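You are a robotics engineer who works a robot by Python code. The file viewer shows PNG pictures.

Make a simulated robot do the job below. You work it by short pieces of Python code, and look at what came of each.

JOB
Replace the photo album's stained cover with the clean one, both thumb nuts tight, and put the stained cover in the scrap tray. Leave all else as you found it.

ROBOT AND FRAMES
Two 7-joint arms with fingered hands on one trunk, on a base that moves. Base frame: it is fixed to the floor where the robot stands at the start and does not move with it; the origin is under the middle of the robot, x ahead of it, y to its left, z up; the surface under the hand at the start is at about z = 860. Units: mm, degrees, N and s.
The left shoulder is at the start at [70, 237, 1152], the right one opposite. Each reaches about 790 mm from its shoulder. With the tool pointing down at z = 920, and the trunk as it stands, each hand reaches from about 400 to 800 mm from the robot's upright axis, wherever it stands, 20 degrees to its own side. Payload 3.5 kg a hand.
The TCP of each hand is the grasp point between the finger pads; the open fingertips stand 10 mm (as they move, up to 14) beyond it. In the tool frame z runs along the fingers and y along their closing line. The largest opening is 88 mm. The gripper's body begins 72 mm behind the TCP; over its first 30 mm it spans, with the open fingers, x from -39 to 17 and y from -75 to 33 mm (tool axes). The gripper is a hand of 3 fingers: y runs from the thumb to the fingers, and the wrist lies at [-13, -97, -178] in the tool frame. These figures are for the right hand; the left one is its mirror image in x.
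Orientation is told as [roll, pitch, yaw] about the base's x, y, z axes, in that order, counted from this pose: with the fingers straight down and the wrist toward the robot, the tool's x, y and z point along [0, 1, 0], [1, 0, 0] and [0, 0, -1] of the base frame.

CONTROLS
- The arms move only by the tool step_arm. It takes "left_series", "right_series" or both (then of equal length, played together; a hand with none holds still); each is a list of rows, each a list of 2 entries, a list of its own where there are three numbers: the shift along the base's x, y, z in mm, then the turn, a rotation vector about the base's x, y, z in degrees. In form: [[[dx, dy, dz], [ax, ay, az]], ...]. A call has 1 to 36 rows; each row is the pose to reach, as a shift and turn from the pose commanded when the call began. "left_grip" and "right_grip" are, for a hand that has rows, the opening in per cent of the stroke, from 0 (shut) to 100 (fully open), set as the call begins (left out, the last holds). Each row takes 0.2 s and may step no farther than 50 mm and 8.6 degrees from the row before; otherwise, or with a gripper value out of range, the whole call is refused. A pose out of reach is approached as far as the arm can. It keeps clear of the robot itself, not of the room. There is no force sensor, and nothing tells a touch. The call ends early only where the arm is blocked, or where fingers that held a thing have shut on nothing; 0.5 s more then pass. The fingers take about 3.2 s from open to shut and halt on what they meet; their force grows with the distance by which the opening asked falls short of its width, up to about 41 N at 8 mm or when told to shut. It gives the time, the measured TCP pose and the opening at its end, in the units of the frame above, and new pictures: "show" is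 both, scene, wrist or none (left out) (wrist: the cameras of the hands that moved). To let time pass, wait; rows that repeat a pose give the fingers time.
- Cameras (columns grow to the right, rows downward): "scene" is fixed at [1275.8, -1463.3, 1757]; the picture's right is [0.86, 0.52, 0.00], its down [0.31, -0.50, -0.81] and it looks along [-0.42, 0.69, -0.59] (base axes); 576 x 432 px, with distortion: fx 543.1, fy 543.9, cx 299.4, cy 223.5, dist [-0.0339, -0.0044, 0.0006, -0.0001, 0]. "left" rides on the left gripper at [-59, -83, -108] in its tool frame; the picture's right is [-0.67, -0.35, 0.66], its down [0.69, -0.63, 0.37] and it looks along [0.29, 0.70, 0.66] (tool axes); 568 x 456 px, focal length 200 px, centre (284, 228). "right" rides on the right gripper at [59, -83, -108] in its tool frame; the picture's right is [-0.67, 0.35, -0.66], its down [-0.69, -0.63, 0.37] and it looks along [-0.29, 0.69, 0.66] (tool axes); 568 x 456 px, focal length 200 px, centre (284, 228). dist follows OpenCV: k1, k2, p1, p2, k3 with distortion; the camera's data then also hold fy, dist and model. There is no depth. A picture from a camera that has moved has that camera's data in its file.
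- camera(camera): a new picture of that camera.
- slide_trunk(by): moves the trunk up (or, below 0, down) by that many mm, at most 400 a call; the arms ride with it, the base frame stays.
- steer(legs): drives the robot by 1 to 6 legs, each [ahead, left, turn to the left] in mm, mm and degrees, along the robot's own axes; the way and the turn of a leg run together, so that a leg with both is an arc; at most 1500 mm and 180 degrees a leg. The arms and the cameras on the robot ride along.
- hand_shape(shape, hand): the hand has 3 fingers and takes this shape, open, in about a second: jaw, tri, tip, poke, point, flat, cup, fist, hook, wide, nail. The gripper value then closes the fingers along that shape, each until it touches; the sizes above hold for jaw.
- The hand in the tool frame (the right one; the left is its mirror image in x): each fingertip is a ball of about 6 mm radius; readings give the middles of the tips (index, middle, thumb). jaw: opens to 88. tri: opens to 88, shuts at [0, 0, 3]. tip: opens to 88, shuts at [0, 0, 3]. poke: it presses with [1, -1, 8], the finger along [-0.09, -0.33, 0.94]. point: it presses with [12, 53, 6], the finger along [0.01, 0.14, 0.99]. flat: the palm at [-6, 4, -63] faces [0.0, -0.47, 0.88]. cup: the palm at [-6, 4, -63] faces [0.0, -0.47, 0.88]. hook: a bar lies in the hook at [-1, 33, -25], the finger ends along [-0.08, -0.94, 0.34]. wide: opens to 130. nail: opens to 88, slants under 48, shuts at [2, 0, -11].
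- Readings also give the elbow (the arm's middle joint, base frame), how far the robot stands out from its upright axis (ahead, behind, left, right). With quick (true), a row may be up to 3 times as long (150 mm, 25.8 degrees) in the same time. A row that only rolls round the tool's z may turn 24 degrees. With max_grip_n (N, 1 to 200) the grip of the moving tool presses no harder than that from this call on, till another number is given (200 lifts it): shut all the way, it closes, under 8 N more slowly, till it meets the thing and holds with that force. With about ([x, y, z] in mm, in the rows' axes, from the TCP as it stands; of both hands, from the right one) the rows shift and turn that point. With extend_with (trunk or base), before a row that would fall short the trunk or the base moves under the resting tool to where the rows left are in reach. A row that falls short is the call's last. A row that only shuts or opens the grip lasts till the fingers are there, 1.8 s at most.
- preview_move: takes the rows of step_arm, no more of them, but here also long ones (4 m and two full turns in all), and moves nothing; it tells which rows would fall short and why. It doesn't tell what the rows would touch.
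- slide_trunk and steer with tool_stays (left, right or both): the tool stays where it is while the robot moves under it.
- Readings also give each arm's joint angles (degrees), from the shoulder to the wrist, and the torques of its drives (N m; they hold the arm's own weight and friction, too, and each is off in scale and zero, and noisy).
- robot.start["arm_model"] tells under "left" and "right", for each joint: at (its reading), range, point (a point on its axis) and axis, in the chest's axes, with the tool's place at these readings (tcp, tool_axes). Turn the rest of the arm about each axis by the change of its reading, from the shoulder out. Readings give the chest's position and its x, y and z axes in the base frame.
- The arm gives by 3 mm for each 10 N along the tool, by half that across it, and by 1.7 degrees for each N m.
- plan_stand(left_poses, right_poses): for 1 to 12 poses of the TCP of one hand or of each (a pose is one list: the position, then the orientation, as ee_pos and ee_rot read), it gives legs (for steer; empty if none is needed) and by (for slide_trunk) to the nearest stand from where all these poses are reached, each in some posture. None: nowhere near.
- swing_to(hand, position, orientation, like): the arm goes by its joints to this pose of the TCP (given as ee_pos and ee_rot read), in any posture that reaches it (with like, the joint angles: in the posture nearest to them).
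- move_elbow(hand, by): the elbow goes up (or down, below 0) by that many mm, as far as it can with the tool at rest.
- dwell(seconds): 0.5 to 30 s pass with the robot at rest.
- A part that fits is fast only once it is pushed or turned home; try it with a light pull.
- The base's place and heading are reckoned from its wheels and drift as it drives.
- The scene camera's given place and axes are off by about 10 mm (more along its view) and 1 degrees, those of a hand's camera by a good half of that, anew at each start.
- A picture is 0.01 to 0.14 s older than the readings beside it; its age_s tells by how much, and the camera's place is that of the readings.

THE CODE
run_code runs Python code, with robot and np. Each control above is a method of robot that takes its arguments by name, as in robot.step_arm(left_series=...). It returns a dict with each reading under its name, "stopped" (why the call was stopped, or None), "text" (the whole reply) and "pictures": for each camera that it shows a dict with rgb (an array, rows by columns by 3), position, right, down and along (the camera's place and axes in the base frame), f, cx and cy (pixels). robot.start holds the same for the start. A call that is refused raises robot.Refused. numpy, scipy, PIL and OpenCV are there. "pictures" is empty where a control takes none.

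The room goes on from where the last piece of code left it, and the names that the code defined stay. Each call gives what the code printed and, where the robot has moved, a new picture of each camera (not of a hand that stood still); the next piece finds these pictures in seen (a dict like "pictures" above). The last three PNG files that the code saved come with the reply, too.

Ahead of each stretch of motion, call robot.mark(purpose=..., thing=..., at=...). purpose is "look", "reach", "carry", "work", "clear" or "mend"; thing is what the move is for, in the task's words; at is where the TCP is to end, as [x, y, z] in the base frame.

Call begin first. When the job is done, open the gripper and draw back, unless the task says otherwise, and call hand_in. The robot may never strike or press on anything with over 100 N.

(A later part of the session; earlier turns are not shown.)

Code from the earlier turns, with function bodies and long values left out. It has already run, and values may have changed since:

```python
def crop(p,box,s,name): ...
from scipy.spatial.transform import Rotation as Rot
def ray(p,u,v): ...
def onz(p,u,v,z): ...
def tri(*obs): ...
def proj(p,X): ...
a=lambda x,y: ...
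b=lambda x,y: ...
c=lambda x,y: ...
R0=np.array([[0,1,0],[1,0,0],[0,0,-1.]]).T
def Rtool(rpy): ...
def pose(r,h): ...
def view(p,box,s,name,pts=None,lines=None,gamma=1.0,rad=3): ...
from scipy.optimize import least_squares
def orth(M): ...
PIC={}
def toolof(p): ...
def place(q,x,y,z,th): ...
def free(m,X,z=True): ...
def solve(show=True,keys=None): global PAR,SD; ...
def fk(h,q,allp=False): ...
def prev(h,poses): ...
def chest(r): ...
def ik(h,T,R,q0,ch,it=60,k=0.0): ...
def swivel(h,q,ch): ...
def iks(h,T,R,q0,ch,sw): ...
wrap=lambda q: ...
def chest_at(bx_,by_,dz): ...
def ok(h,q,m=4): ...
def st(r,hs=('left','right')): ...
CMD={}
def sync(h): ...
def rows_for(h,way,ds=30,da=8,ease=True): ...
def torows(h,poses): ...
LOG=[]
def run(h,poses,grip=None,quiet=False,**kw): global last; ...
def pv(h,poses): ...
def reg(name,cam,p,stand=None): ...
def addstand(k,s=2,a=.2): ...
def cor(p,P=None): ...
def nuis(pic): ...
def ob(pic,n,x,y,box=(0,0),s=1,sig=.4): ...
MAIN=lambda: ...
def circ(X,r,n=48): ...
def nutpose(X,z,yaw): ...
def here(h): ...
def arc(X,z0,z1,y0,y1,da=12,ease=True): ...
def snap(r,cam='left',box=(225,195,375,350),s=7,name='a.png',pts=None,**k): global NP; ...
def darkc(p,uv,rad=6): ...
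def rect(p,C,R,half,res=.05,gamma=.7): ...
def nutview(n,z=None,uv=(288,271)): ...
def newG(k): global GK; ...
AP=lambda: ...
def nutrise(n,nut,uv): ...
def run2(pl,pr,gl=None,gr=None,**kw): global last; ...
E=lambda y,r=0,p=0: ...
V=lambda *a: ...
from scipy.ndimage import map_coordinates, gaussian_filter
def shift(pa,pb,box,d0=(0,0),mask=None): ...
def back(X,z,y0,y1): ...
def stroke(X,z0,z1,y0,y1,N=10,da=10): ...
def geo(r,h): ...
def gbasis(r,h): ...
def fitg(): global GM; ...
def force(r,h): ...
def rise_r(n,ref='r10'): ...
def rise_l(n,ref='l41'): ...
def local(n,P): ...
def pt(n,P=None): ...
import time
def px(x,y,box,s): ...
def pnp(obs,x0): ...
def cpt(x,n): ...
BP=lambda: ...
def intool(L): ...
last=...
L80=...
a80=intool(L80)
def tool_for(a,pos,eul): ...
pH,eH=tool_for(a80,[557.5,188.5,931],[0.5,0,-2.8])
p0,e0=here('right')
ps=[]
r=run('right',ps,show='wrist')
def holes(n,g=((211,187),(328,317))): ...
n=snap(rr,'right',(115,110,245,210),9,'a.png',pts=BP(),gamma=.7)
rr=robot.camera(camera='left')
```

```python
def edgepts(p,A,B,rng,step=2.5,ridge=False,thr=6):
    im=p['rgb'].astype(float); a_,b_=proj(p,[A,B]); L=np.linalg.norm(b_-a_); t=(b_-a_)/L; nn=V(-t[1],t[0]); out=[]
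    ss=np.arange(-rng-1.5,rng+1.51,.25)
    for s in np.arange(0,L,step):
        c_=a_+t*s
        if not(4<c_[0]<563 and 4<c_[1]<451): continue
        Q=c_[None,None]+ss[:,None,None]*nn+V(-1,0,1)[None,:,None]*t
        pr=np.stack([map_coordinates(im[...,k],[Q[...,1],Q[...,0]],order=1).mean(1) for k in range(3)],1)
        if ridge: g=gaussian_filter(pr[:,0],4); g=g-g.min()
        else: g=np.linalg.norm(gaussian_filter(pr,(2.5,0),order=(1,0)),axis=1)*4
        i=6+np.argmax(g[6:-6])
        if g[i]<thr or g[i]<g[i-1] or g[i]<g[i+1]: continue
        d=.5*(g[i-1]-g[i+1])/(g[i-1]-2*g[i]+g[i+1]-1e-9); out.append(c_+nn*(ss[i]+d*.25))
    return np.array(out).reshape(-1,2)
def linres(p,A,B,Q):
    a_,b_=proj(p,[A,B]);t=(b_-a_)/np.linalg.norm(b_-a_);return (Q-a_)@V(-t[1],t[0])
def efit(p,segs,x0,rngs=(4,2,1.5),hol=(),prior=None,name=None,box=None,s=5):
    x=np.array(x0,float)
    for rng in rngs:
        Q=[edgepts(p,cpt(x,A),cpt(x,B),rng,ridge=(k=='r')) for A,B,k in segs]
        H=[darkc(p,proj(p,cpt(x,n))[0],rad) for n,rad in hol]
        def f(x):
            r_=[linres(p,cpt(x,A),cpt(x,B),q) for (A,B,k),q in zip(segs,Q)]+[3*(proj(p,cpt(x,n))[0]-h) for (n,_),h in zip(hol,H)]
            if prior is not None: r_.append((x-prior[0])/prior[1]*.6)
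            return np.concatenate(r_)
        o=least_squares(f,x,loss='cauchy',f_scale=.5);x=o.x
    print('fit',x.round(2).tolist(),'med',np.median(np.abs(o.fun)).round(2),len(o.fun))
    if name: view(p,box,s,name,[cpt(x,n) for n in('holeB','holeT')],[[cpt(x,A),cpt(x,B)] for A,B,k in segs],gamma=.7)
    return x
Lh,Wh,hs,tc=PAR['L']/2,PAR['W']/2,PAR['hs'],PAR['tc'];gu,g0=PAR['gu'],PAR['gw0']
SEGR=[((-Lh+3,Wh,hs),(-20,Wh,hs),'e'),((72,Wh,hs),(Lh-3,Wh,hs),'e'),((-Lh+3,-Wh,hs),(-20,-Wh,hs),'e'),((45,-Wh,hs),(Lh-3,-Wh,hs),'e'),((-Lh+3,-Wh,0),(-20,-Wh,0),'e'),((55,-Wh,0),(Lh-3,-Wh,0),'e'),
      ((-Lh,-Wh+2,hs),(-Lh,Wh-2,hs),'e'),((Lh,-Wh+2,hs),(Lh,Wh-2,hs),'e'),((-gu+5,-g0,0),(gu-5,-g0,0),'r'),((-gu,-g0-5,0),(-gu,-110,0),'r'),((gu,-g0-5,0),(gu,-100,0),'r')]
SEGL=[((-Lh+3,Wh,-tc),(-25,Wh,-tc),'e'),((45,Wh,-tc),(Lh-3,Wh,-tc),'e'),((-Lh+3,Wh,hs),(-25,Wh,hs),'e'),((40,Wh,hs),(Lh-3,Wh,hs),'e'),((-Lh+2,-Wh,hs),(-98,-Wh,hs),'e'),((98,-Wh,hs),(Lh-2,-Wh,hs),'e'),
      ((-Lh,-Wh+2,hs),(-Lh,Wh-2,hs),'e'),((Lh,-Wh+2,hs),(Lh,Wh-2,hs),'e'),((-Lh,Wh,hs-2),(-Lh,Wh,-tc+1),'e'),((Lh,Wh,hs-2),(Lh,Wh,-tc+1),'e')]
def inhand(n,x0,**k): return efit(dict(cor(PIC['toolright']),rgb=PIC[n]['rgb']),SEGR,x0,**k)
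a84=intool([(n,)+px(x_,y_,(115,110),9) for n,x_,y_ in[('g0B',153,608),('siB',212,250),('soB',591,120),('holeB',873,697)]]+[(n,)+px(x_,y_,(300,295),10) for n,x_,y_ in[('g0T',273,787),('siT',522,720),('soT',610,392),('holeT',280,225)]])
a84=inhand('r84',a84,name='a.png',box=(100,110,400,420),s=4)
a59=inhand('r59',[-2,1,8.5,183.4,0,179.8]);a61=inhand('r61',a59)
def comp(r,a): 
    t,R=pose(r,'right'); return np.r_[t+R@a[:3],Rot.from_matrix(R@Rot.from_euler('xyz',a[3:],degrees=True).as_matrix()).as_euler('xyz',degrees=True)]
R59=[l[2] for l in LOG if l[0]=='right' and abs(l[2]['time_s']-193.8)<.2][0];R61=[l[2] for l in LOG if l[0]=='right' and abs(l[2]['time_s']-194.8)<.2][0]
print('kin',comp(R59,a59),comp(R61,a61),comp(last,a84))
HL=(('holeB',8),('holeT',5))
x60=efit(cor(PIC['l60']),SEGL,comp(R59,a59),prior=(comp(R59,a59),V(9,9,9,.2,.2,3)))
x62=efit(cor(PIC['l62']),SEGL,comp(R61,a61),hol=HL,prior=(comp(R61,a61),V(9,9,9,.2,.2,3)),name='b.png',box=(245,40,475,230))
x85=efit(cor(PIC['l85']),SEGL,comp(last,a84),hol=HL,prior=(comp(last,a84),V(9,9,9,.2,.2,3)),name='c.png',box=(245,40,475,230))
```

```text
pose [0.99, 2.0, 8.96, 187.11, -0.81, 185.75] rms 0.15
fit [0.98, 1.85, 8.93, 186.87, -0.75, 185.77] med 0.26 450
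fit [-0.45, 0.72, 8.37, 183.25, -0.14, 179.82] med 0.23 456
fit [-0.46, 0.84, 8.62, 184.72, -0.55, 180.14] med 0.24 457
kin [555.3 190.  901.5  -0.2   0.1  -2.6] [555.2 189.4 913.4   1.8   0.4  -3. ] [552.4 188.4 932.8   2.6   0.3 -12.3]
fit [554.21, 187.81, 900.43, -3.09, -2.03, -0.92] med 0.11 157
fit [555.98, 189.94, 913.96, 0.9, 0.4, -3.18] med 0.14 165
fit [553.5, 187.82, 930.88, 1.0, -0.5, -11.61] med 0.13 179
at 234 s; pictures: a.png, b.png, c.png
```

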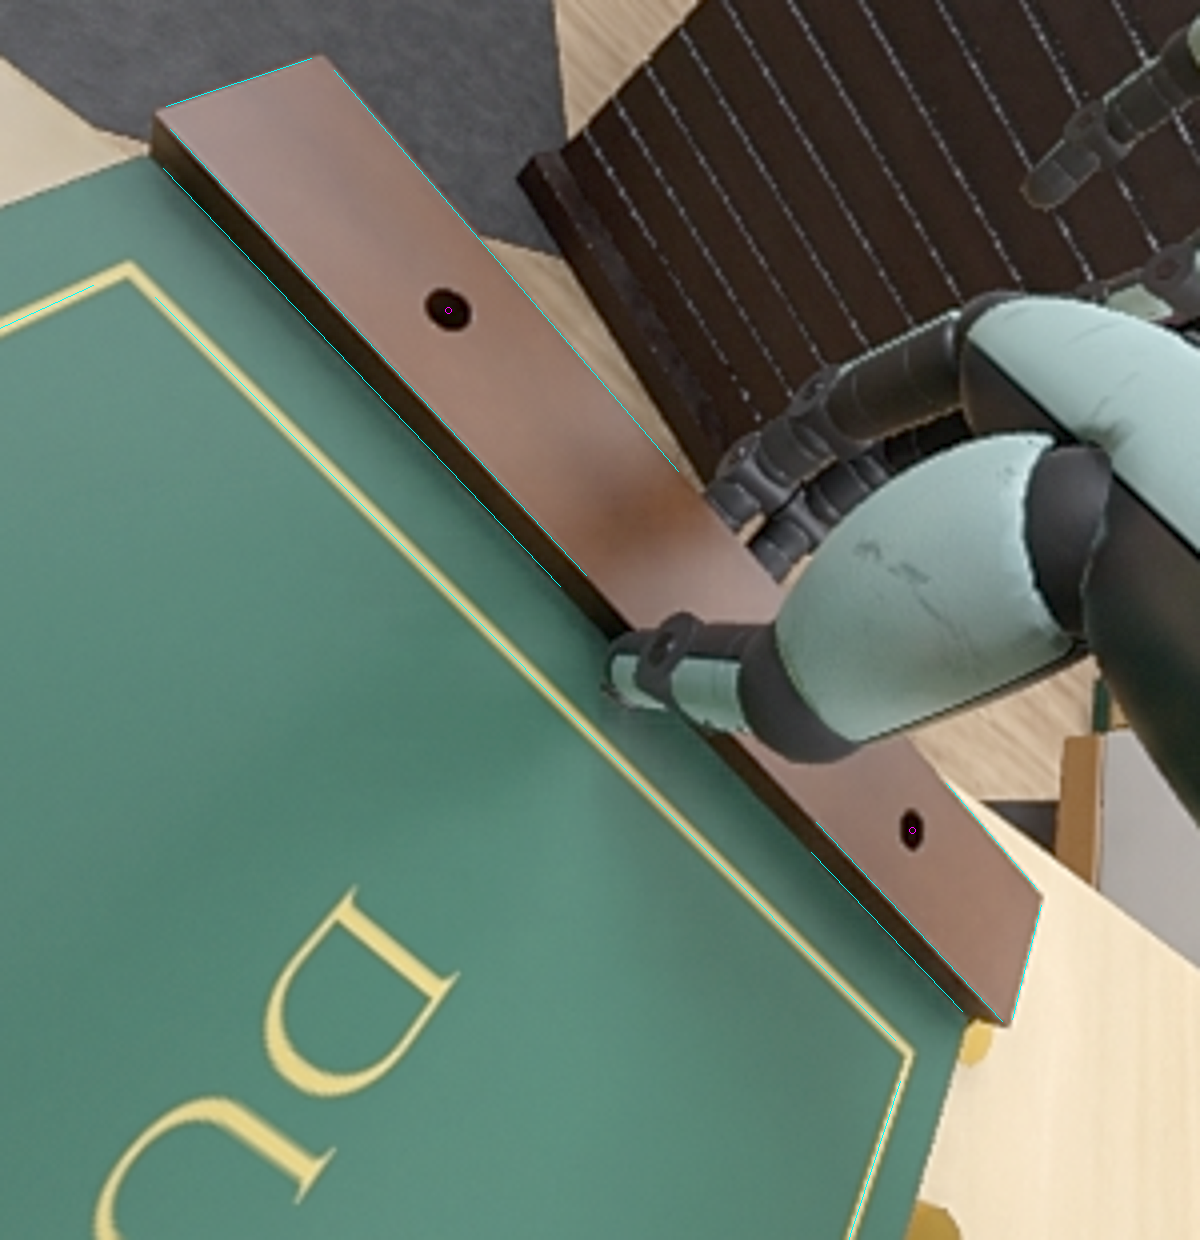

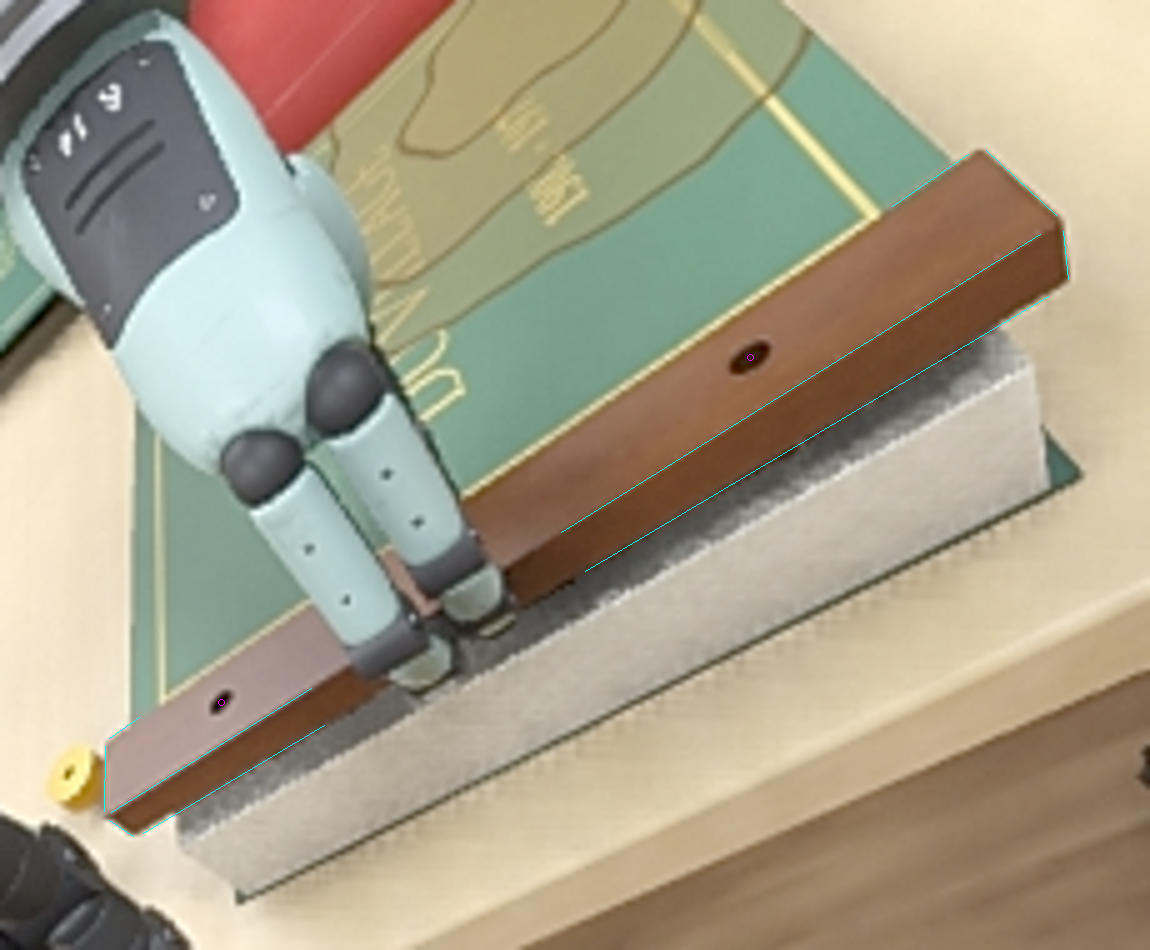

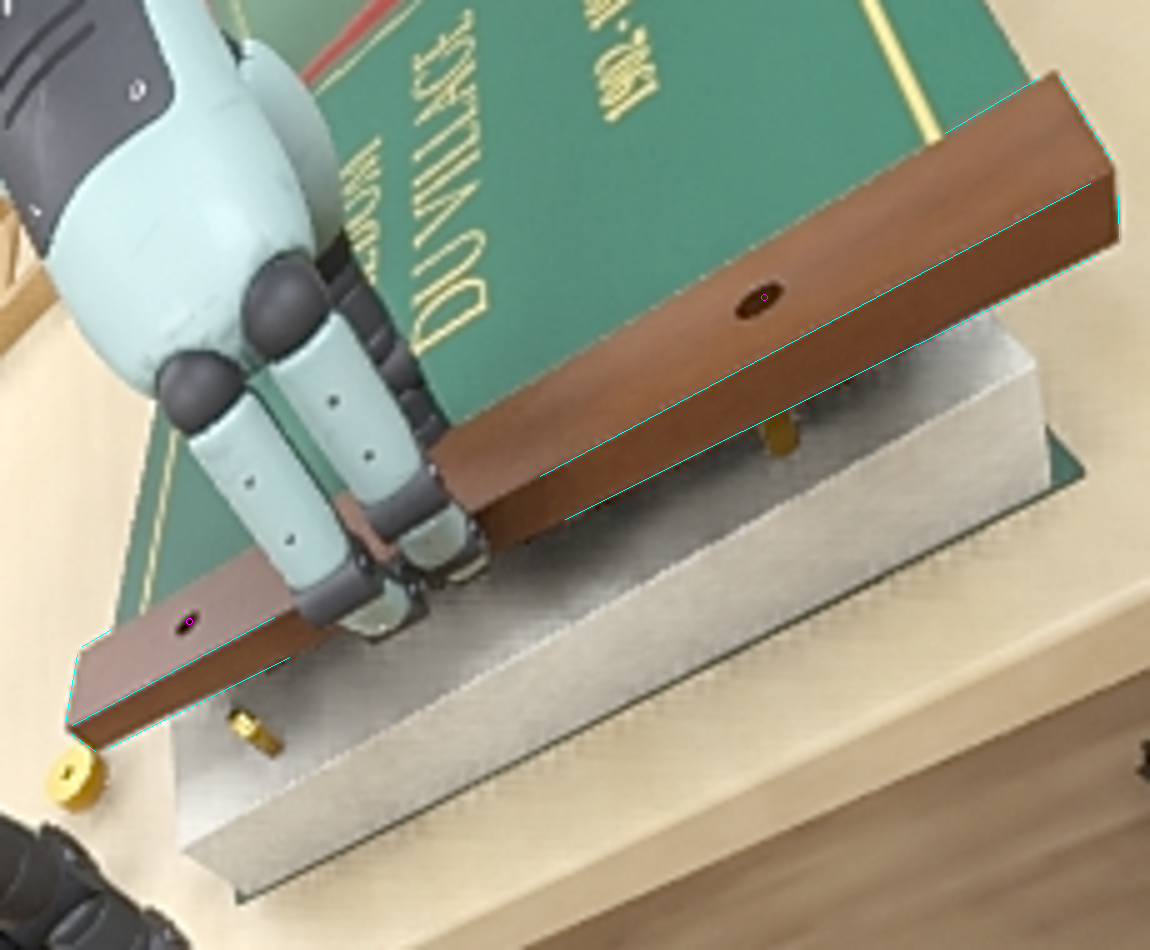

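```python
REF=cor(PIC['l64'])
PATCH=[((450,122,467,142),(461,135),862),((287,213,301,225),(292.5,220),862),((252,189,268,204),(260,196),871),((488,262,522,288),(505,278),0),((355,292,378,315),(367,305),0),((335,332,358,352),(352,342),0),((20,100,70,140),(45,120),None),((95,85,140,130),(118,108),None)]
def regcam(n,skip=()):
    X=[];U=[]
    for i,(box,uv,z) in enumerate(PATCH):
        if i in skip: continue
        o,d=ray(REF,*uv); X.append(o+d*3500 if z is None else onz(REF,*uv,z)); U.append(V(*uv)+shift(REF,PIC[n],box))
    def mk(x):
        M=Rot.from_rotvec(x[3:],degrees=True).as_matrix()@np.array([REF['right'],REF['down'],REF['along']]).T
        return dict(REF,rgb=PIC[n]['rgb'],position=REF['position']+x[:3],right=M[:,0],down=M[:,1],along=M[:,2])
    o=least_squares(lambda x:np.r_[(proj(mk(x),X)-U).ravel()/.12,x/V(2,2,1,.3,.3,.3)],np.zeros(6),loss='soft_l1')
    print(n,'cam',o.x.round(2).tolist(),'res',(o.fun[:-6]*.12).round(1).tolist()); return mk(o.x)
def fit4(p,x0,hol=HL,name=None):
    x=np.array(x0,float); full=lambda y:np.r_[y[:3],x0[3],x0[4],y[3]]
    H=[darkc(p,proj(p,cpt(x,n))[0],rad) for n,rad in hol]
    if hol: x=full(least_squares(lambda y:np.r_[np.concatenate([proj(p,cpt(full(y),n))[0]-h for (n,_),h in zip(hol,H)]),(y[2]-x0[2])*.02],x[[0,1,2,5]]).x); print(' holes only',x.round(2).tolist())
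    for rng in(2.5,1.5):
        Q=[edgepts(p,cpt(x,A),cpt(x,B),rng) for A,B,k in SEGL]
        f=lambda y:np.concatenate([linres(p,cpt(full(y),A),cpt(full(y),B),q) for (A,B,k),q in zip(SEGL,Q)]+[3*(proj(p,cpt(full(y),n))[0]-h) for (n,_),h in zip(hol,H)])
        o=least_squares(f,x[[0,1,2,5]],loss='soft_l1',f_scale=.4);x=full(o.x)
    print(' edges',x.round(2).tolist(),np.median(np.abs(o.fun)).round(2))
    if name: view(p,(245,40,475,230),5,name,[cpt(x,n) for n in('holeB','holeT')],[[cpt(x,A),cpt(x,B)] for A,B,k in SEGL]+[[P_,P_+V(0,0,35)] for P_ in POST],gamma=.7)
    return x
POST=[]
for box in((388,110,410,137),(286,178,306,196)):
    im=REF['rgb'][box[1]:box[3],box[0]:box[2]].astype(float); bg=np.median(im[...,2]); w=np.clip((bg*.8-im[...,2])/(bg*.3),0,1)
    from scipy.ndimage import grey_closing; w=grey_closing(w,size=3)
    Vv,U=np.mgrid[box[1]:box[3],box[0]:box[2]]; POST.append(onz(REF,(w*U).sum()/w.sum(),(w*Vv).sum()/w.sum(),908.3))
print('posts',POST,np.linalg.norm(POST[1]-POST[0]),(POST[0]+POST[1])/2,np.degrees(np.arctan2(*(POST[1]-POST[0])[[1,0]])))
x60=fit4(regcam('l60'),V(555.8,190.2,901.9,0,0,-2.9),hol=());x62=fit4(regcam('l62',(2,)),comp(R61,a61));x85=fit4(regcam('l85'),comp(last,a84),name='a.png')
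```

```text
posts [array([488.4, 194.8, 908.3]), array([623.3, 189.3, 908.3])] 135.08397412502114 [555.8 192.1 908.3] -2.345623705714609
l60 cam [-0.36, 0.81, -0.22, -0.05, -0.0, -0.02] res [0.0, 0.1, -0.1, -0.1, 0.0, -0.1, -0.0, 0.0, 0.1, -0.0, 0.0, -0.0, 0.0, 0.0, -0.1, 0.0]
 edges [555.82, 191.15, 901.46, 0.0, 0.0, -2.83] 0.34
l62 cam [-0.01, 1.33, -0.23, -0.06, 0.0, 0.0] res [0.0, 0.1, -0.0, -0.1, 0.0, -0.0, 0.0, 0.0, 0.0, -0.0, 0.0, 0.0, -0.0, 0.0]
 holes only [556.16, 191.6, 914.11, 1.82, 0.44, -3.16]
 edges [556.03, 191.79, 914.17, 1.82, 0.44, -3.05] 0.2
l85 cam [0.29, 0.0, -0.18, 0.18, -0.07, -0.07] res [-0.0, 0.0, -0.0, 0.0, 0.0, -0.2, 0.0, 0.0, -0.0, 0.0, 0.1, -0.0, 0.0, 0.0, -0.1, -0.0]
 holes only [552.62, 190.97, 931.87, 2.59, 0.32, -12.52]
 edges [552.42, 190.92, 931.93, 2.59, 0.32, -12.43] 0.25
at 234 s; pictures: a.png
```

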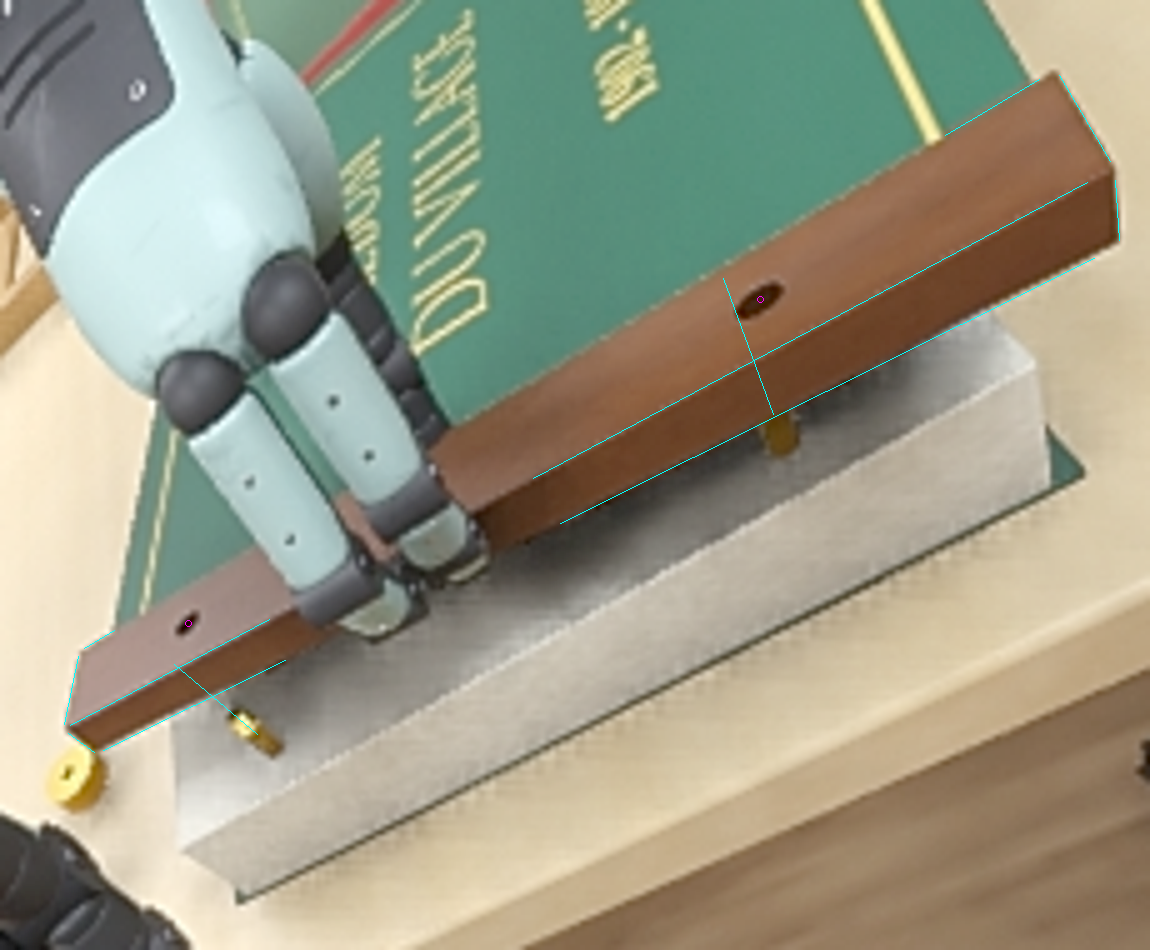

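```python
TG=V(555.9,191.5,0,0,0,-2.75)
def correct(xc,z,roll,n=6,pitch=0.):
    t0,Rr=CMD['right']; Rc=Rot.from_euler('xyz',xc[3:],degrees=True).as_matrix(); Rg=Rot.from_euler('xyz',[roll,pitch,TG[5]],degrees=True).as_matrix(); D=Rg@Rc.T
    o=t0+Rr@aNow[:3]; o2=o+V(TG[0],TG[1],z)-xc[:3]; R2=D@Rr; p2=o2-R2@aNow[:3]; e2=Rot.from_matrix(R2@R0.T).as_euler('xyz',degrees=True)
    p0,e0=here('right'); print('to',p2,e2); sm=lambda s:3*s*s-2*s**3
    return [(p0+(p2-p0)*sm(i/n),e0+(e2-e0)*sm(i/n)) for i in range(1,n+1)]
def measure(r):
    global aNow
    n=snap(r,'right',(100,110,400,420),4,'b.png',pts=BP())
    p=dict(cor(PIC['toolright']),rgb=PIC[n]['rgb']); H=[darkc(p,proj(p,cpt(aNow,k))[0],rad) for k,rad in(('holeB',11),('holeT',8))]
    a0=aNow.copy(); aNow=least_squares(lambda a:np.r_[np.concatenate([proj(p,cpt(a,k))[0]-h for k,h in zip(('holeB','holeT'),H)]),(a-a0)/V(3,2,1,1,1,10)*.3],a0).x
    aNow=inhand(n,aNow,name='b.png',box=(100,110,400,420),s=4); k=comp(r,aNow); print('kin',k)
    m=snap(robot.camera(camera='left'),'left',(245,40,475,230),5,'a.png',pts=BP())
    return fit4(regcam(m),k+V(0,2.5,-.5,0,0,0),name='a.png')
aNow=a84
r=run('right',correct(x85,926,1.0,n=9),show='wrist');force(r,'right');xc=measure(r)
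```

```text
to [558.4 187.1 934.6] [-0.4  5.9 93.4]
t 236.4 stopped None base [64.7, 55.8, 0.1] chest [81.7, 58.8, 1148.7]
right [557.1, 188.7, 934.7] [-0.5, 5.8, 93.3] gap 18.3 q [86.7, 15.1, -61.6, 68.6, 111.1, -80.1, -5.2] el [435.1, -145.8, 1101.1] 
   tips [[6.7, 18.4, 2.4], [-7.8, 21.2, 1.9], [0.3, -15.8, 3.3]] tq [17.01, 3.6, 5.66, 1.58, 0.01, 0.15, 0.36]
   cmd [558.4 187.1 934.6] err [-1.3  1.6  0.1]
F on hand [-0.7  1.4 -2.4] tool [0.6 1.7 2.3] Mz -0.02
pic r86 (100, 110, 400, 420) 4
fit [-0.0, -2.03, 12.81, 194.83, -3.55, 182.55] med 0.68 138
kin [557.4 185.4 922.2   9.1   2.8   0.5]
pic l87 (245, 40, 475, 230) 5
l87 cam [0.21, -0.07, -0.27, 0.19, -0.07, -0.05] res [-0.0, -0.0, -0.1, -0.0, 0.5, 0.1, 0.0, 0.1, -0.0, 0.0, 0.1, 0.0, -0.0, -0.0, -0.1, -0.1]
 holes only [557.46, 194.8, 927.48, 9.05, 2.77, 2.43]
 edges [557.37, 191.88, 923.64, 9.05, 2.77, 3.04] 0.73
at 236 s; pictures: scene, right, b.png, a.png
```

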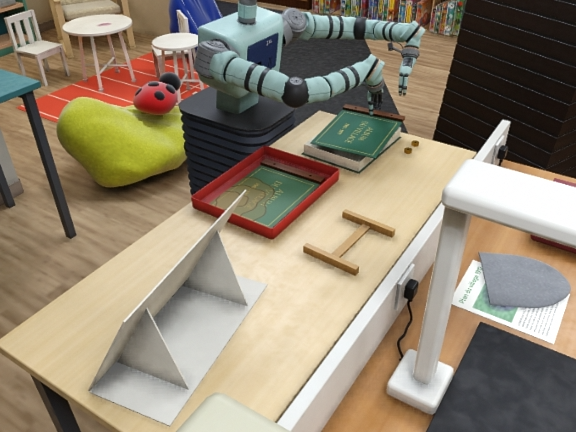

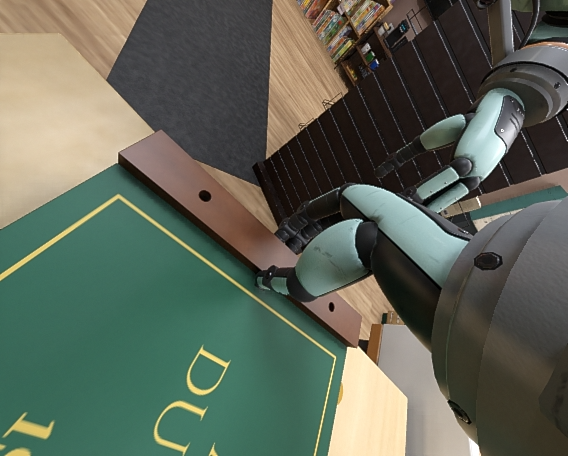

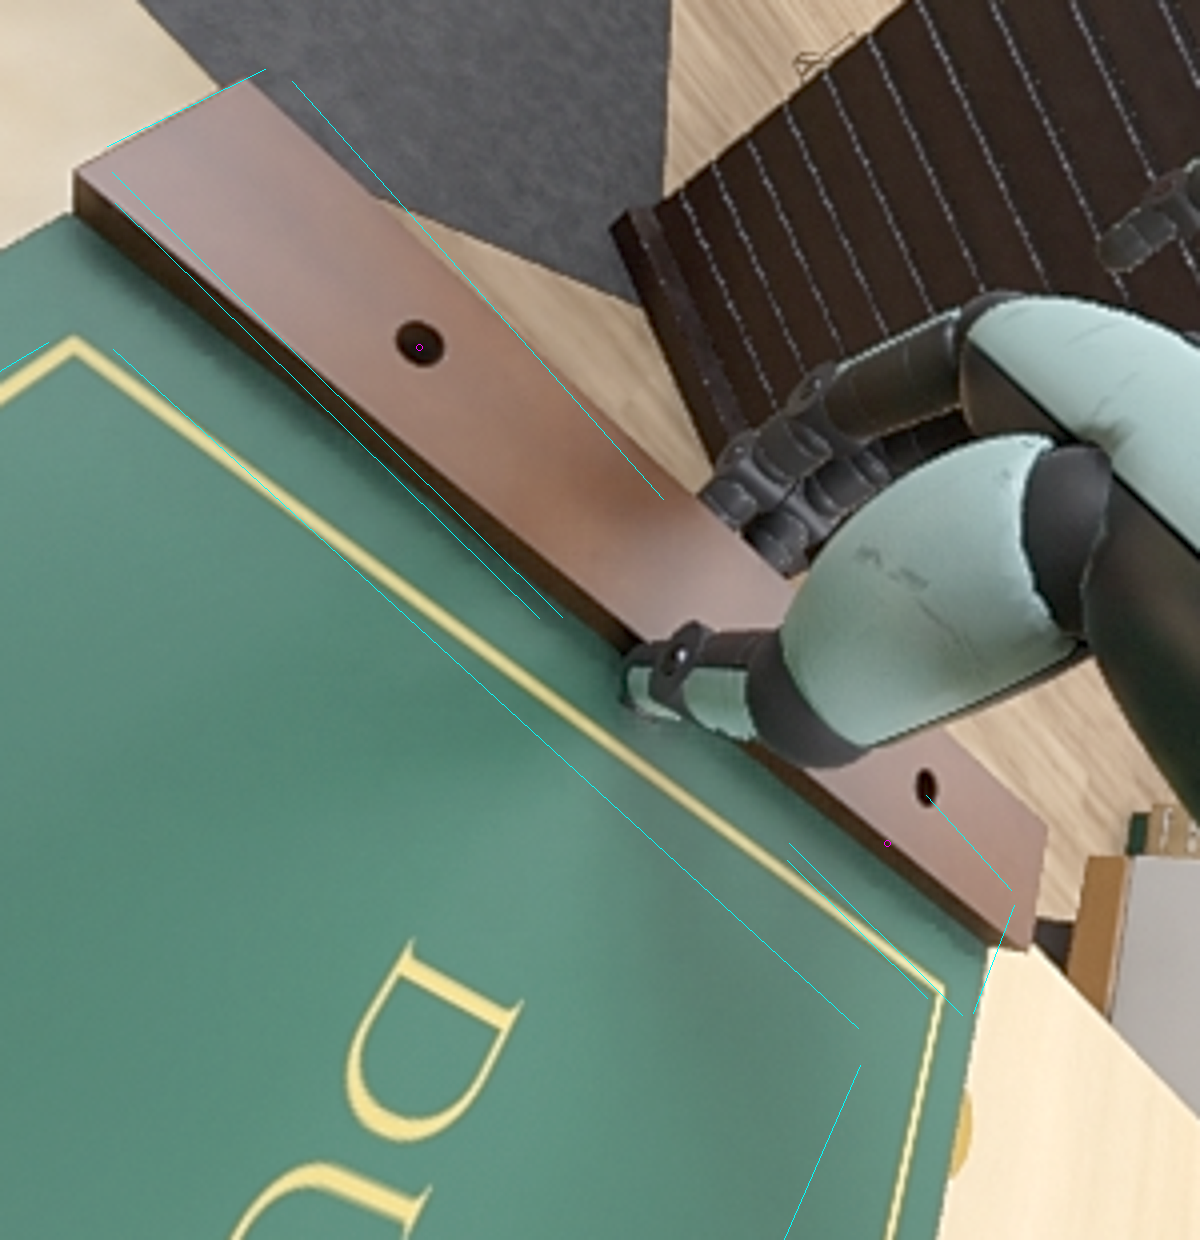

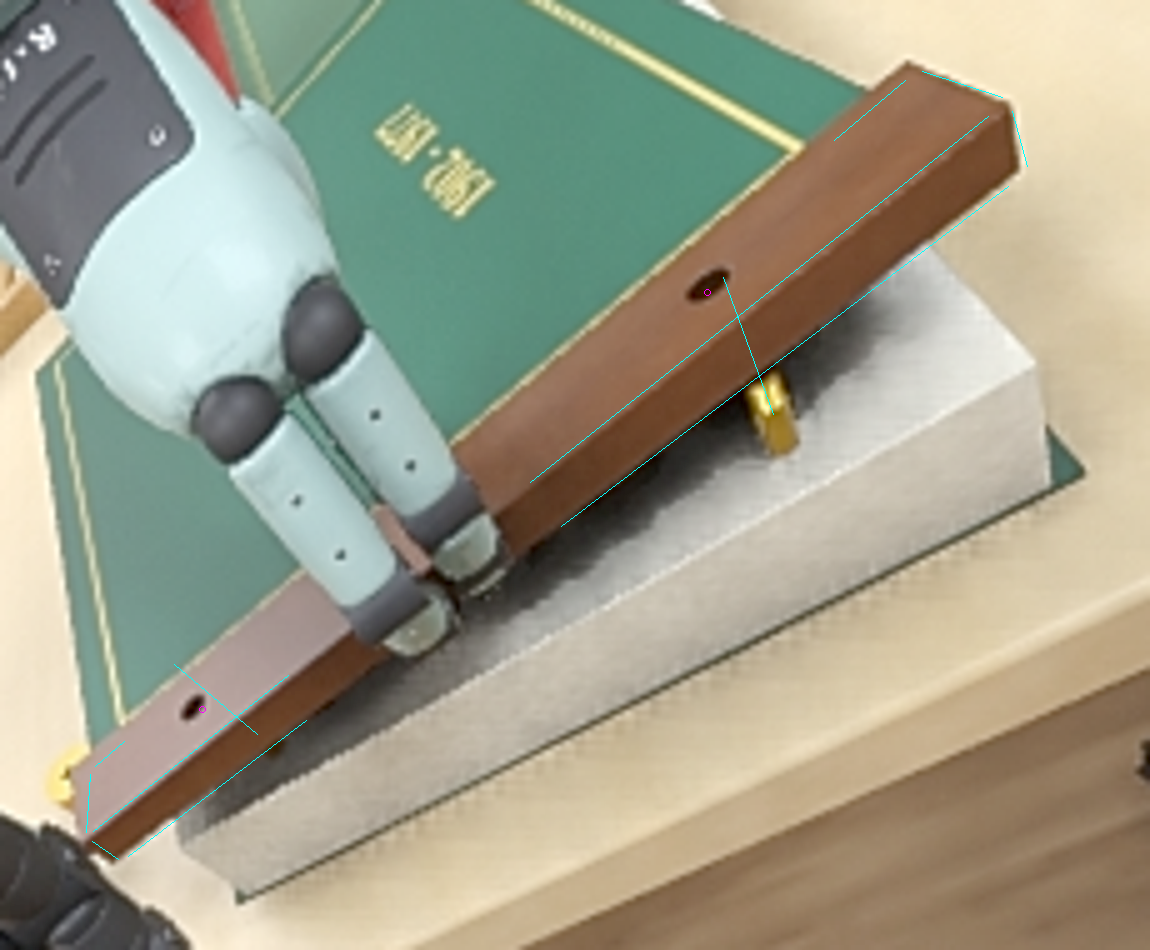

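```python
a86=intool([(n,)+px(x_,y_,(100,110),4) for n,x_,y_ in[('g0B',73,346),('siB',74,169),('soB',246,77),('holeB',420,343),('g0T',941,989),('siT',1028,951),('soT',1048,826),('holeT',926,788),('sibT',988,947)]])
aNow=a86=inhand('r86',a86,name='b.png',box=(200,190,380,370),s=6);k=comp(last,a86);print(k)
xc=fit4(regcam('l87'),k+V(0,2.5,-.5,0,0,0),name='a.png');print([cpt(xc,n) for n in('holeB','holeT','cB','cT')])
t_=time.time();n=snap(robot.camera(camera='right'),'right',(200,190,380,370),6,'c.png',pts=BP());print(holes('r86',((205,196),(331,307))),holes(n,((205,196),(331,307))))
```

```text
pose [-0.28, 2.66, 9.06, 186.13, -0.83, 177.38] rms 0.24
fit [-0.27, 2.37, 8.67, 186.38, -0.69, 177.44] med 0.23 458
[557.4 190.2 925.8   0.6   0.4   5.8]
l87 cam [0.21, -0.07, -0.27, 0.19, -0.07, -0.05] res [-0.0, -0.0, -0.1, -0.0, 0.5, 0.1, 0.0, 0.1, -0.0, 0.0, 0.1, 0.0, -0.0, -0.0, -0.1, -0.1]
 holes only [556.94, 191.76, 926.25, 0.56, 0.45, 5.57]
 edges [556.87, 192.08, 926.51, 0.56, 0.45, 5.64] 0.19
[array([489.4, 185.3, 937. ]), array([624.5, 198.7, 936. ]), array([ 473.4, -107. ,  924.5]), array([697.2, -84.9, 922.8])]
pic r88 (200, 190, 380, 370) 6
(array([204.5, 195.5]), array([331.1, 306.5])) (array([204.5, 195.5]), array([331.1, 306.5]))
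at 236 s; pictures: b.png, a.png, c.png
```

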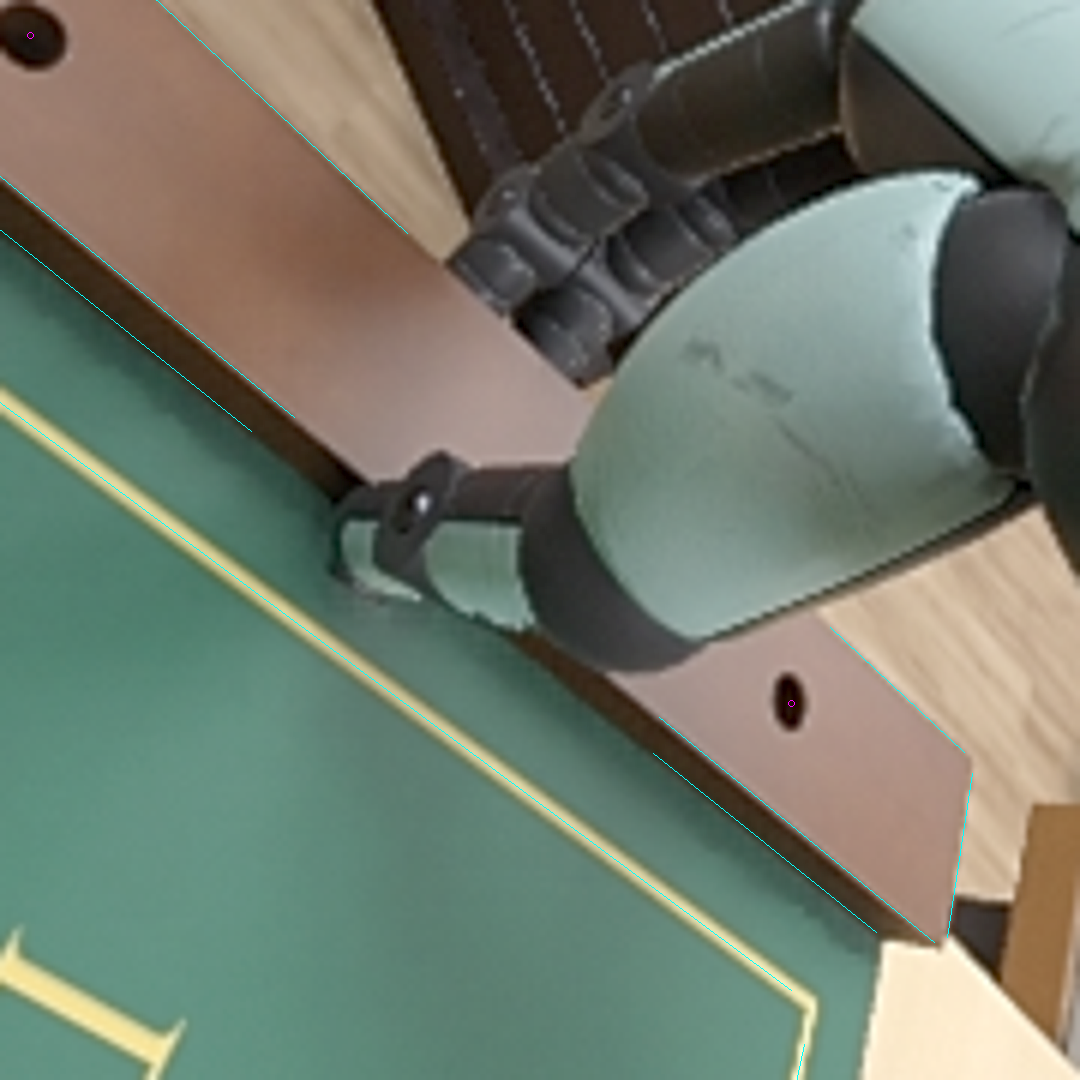

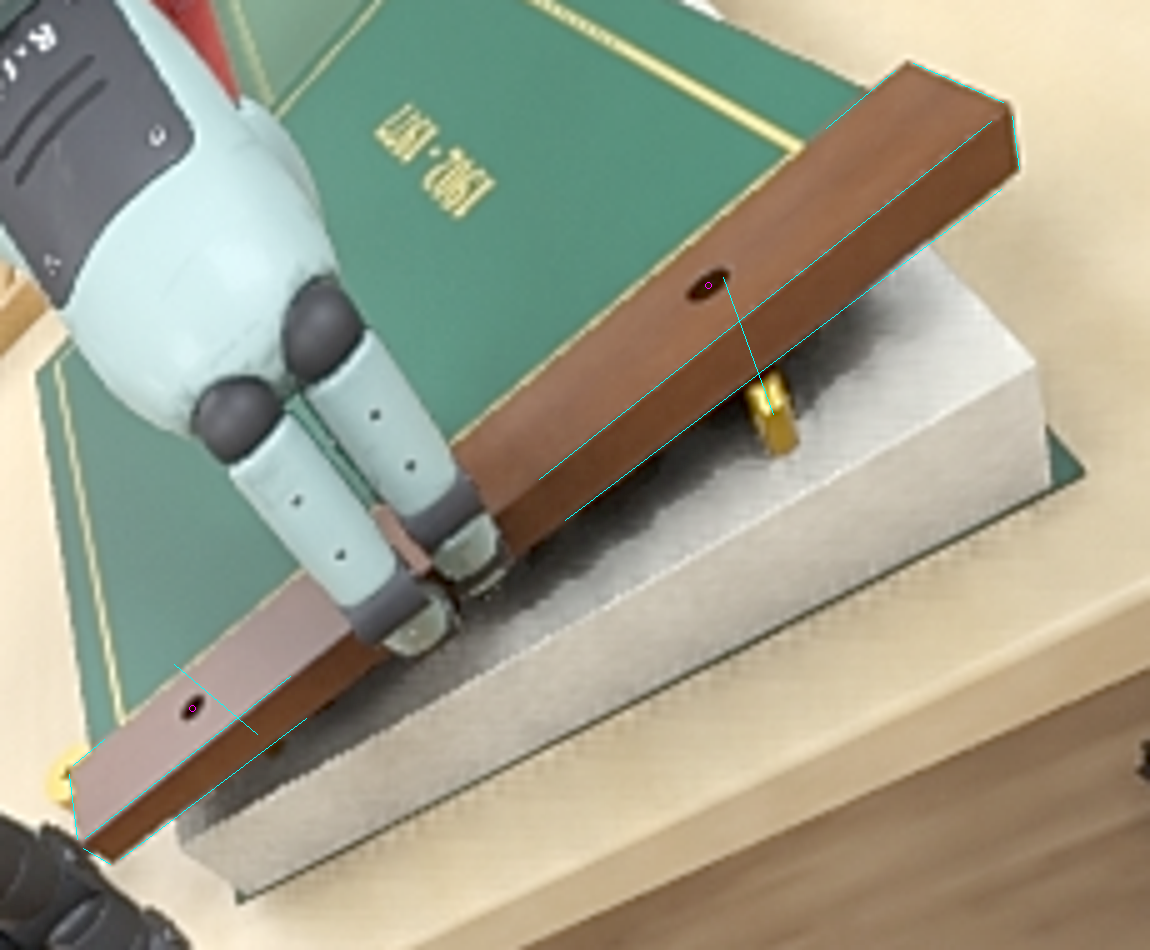

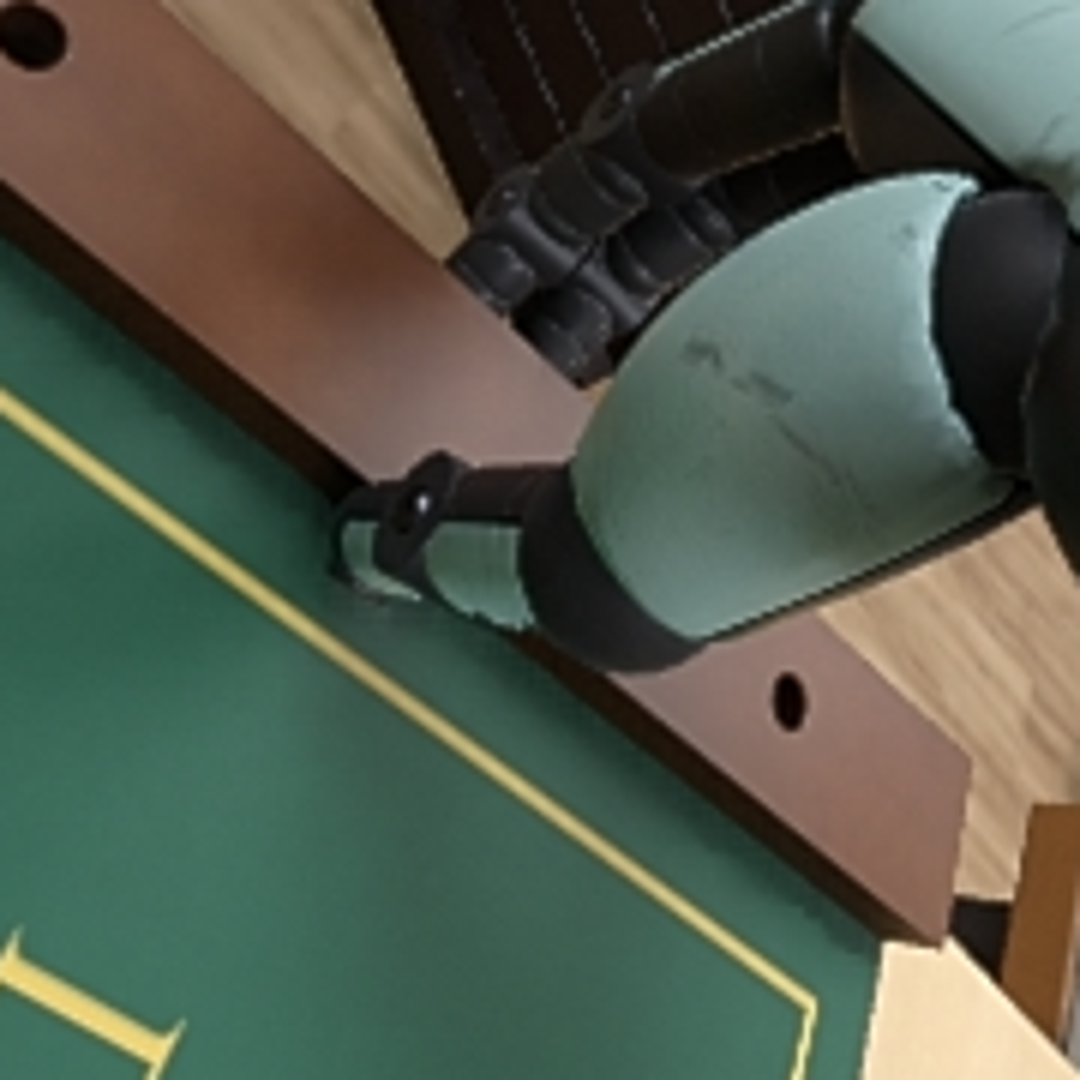

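```python
from scipy.ndimage import uniform_filter
def findholes(n):
    g=PIC[n]['rgb'].astype(float)[...,0]; out=[]
    for (u,v),rad,R_ in(((207,192),9,14),((330,310),6,12)):
        k=np.zeros((2*rad+5,2*rad+5));yy,xx=np.mgrid[-rad-2:rad+3,-rad-2:rad+3];rr_=np.hypot(xx,yy)
        best=None
        for vv in range(v-R_,v+R_):
            for uu in range(u-R_,u+R_):
                w=g[vv-rad-2:vv+rad+3,uu-rad-2:uu+rad+3]; s_=np.percentile(w[(rr_>rad-1)&(rr_<=rad+1)],12)-w[rr_<rad*.42].mean()
                if best is None or s_>best[0]: best=(s_,uu,vv)
        out.append(darkc(PIC[n],best[1:],rad))
    return out
def inhand2(n):
    global aNow
    p=dict(cor(PIC['toolright']),rgb=PIC[n]['rgb']); H=findholes(n); a0=aNow.copy()
    a1=least_squares(lambda a:np.r_[np.concatenate([proj(p,cpt(a,k))[0]-h for k,h in zip(('holeB','holeT'),H)]),(a-a0)/V(3,2,1,1,1,10)*.3],a0).x
    aNow=inhand(n,a1,name='b.png',box=(100,110,400,420),s=4,rngs=(4,3,2,1.5)); return aNow
def measure(r):
    n=snap(robot.camera(camera='right'),'right',(100,110,400,420),4,'b.png',pts=BP()); inhand2(n); k=comp(r,aNow); print('kin',k)
    m=snap(robot.camera(camera='left'),'left',(245,40,475,230),5,'a.png',pts=BP())
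    x=fit4(regcam(m),k+V(0,2.2,0,0,0,0),name='a.png'); print('hole bottoms',[cpt(x,(s*PAR['sp']/2,0,-3)) for s in(-1,1)],'corners',[cpt(x,n) for n in('cB','cT')]); return x
for i in range(2):
    last=robot.dwell(seconds=.5); print(last['time_s'],last['right_fingertips']); inhand2(snap(robot.camera(camera='right'),'right',(100,110,400,420),4,'b.png',pts=BP()))
```

```text
236.9 [[6.7, 18.4, 2.4], [-7.1, 20.1, 2.1], [1.2, -15.5, 2.0]]
pic r89 (100, 110, 400, 420) 4
fit [-0.13, 2.33, 8.68, 186.43, -0.75, 178.07] med 0.24 457
237.4 [[5.7, 20.2, 3.0], [-7.1, 20.1, 2.1], [1.2, -15.5, 2.0]]
pic r90 (100, 110, 400, 420) 4
fit [0.13, 2.32, 8.67, 186.49, -0.84, 179.08] med 0.24 456
at 237 s; pictures: scene, b.png
```

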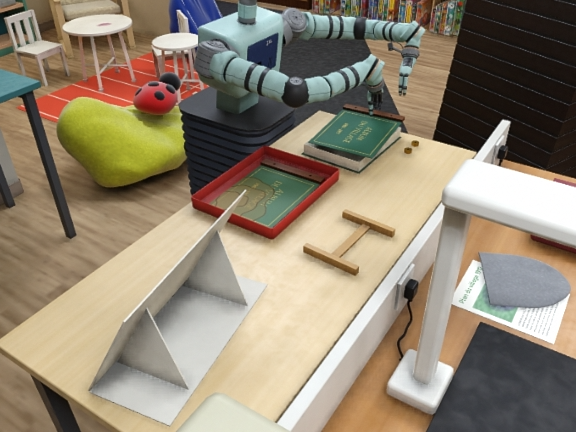

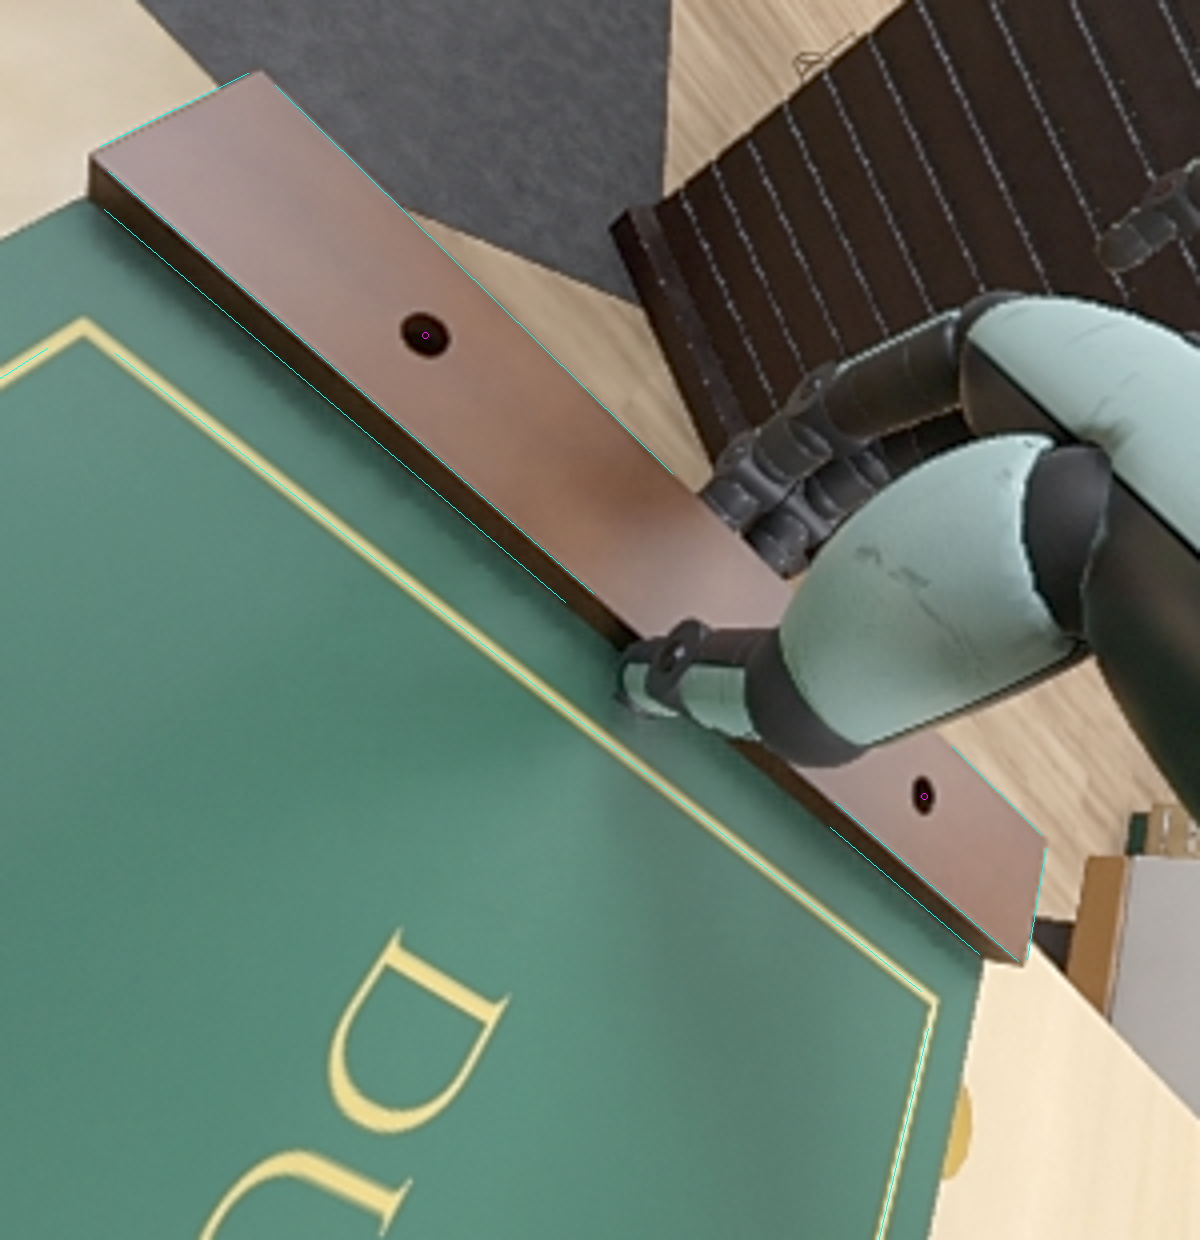

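```python
xc=measure(last)
xe=xc.copy(); xe[5]-=(181.0-aNow[5]); xe[0]-=.35; aNow=aNow.copy(); aNow[5]=181; aNow[0]+=.35
ps=correct(xe,925.5,4.3,n=6); p2=correct(xe,925.5,5.4,n=1)[0]
ps+=[(ps[-1][0]+(p2[0]-ps[-1][0])*i/6,ps[-1][1]+(p2[1]-ps[-1][1])*i/6) for i in range(1,7)]
r=run('right',ps);force(r,'right');xc=measure(r)
last=robot.dwell(seconds=.7);inhand2(snap(robot.camera(camera='right'),'right',(100,110,400,420),4,'b.png',pts=BP()));
```

```text
pic r91 (100, 110, 400, 420) 4
fit [0.13, 2.32, 8.67, 186.48, -0.84, 179.08] med 0.24 456
kin [557.  190.  925.8   0.7   0.4   4.2]
pic l92 (245, 40, 475, 230) 5
l92 cam [0.25, -0.01, -0.36, 0.18, -0.07, -0.05] res [-0.0, -0.0, -0.1, -0.1, 0.5, 0.3, 0.0, 0.1, 0.0, 0.0, 0.1, -0.0, -0.0, -0.0, -0.1, -0.1]
 holes only [556.48, 191.98, 926.37, 0.68, 0.43, 3.91]
 edges [556.48, 192.0, 926.4, 0.68, 0.43, 3.93] 0.17
hole bottoms [array([488.7, 187.4, 923.9]), array([624.2, 196.7, 922.9])] corners [array([ 464.2, -104.4,  923.8]), array([688.4, -89. , 922.1])]
to [558.  186.  933.6] [-0.9  2.3 88.6]
to [558.  185.9 933.6] [-1.   1.2 88.6]
t 240.2 stopped None base [64.7, 55.8, 0.1] chest [81.7, 58.7, 1148.7]
right [557.2, 186.6, 933.0] [-1.1, 1.3, 88.6] gap 17.9 q [83.7, 18.1, -60.9, 74.4, 105.8, -74.1, -1.2] el [432.5, -163.2, 1091.0] 
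   tips [[5.7, 20.2, 3.0], [-9.0, 20.3, 3.4], [3.1, -15.9, 3.8]] tq [16.54, 3.28, 5.56, 2.09, 0.01, 0.23, 0.35]
   cmd [558.  185.9 933.6] err [-0.8  0.7 -0.6]
F on hand [-0.4  1.2 -1.7] tool [0.4 1.2 1.6] Mz -0.04
pic r93 (100, 110, 400, 420) 4
fit [0.45, 2.19, 8.88, 186.02, -1.16, 183.31] med 0.25 451
kin [557.  188.6 924.1   4.8  -0.   -4.7]
pic l94 (245, 40, 475, 230) 5
l94 cam [0.13, -0.15, -0.26, 0.19, -0.08, -0.06] res [-0.0, 0.0, -0.1, 0.0, 0.6, -0.1, 0.0, 0.1, -0.0, 0.0, 0.1, 0.0, -0.0, 0.0, -0.1, -0.0]
 holes only [556.36, 190.94, 925.05, 4.79, -0.02, -4.7]
 edges [556.01, 190.91, 925.16, 4.79, -0.02, -4.49] 0.27
hole bottoms [array([488.4, 196.5, 922.2]), array([623.7, 185.9, 922.2])] corners [array([421.4, -87.8, 901. ]), array([ 645.5, -105.4,  901. ])]
pic r95 (100, 110, 400, 420) 4
fit [-0.2, 2.23, 8.85, 186.0, -1.04, 181.67] med 0.25 450
at 241 s; pictures: scene, right, a.png, b.png
```

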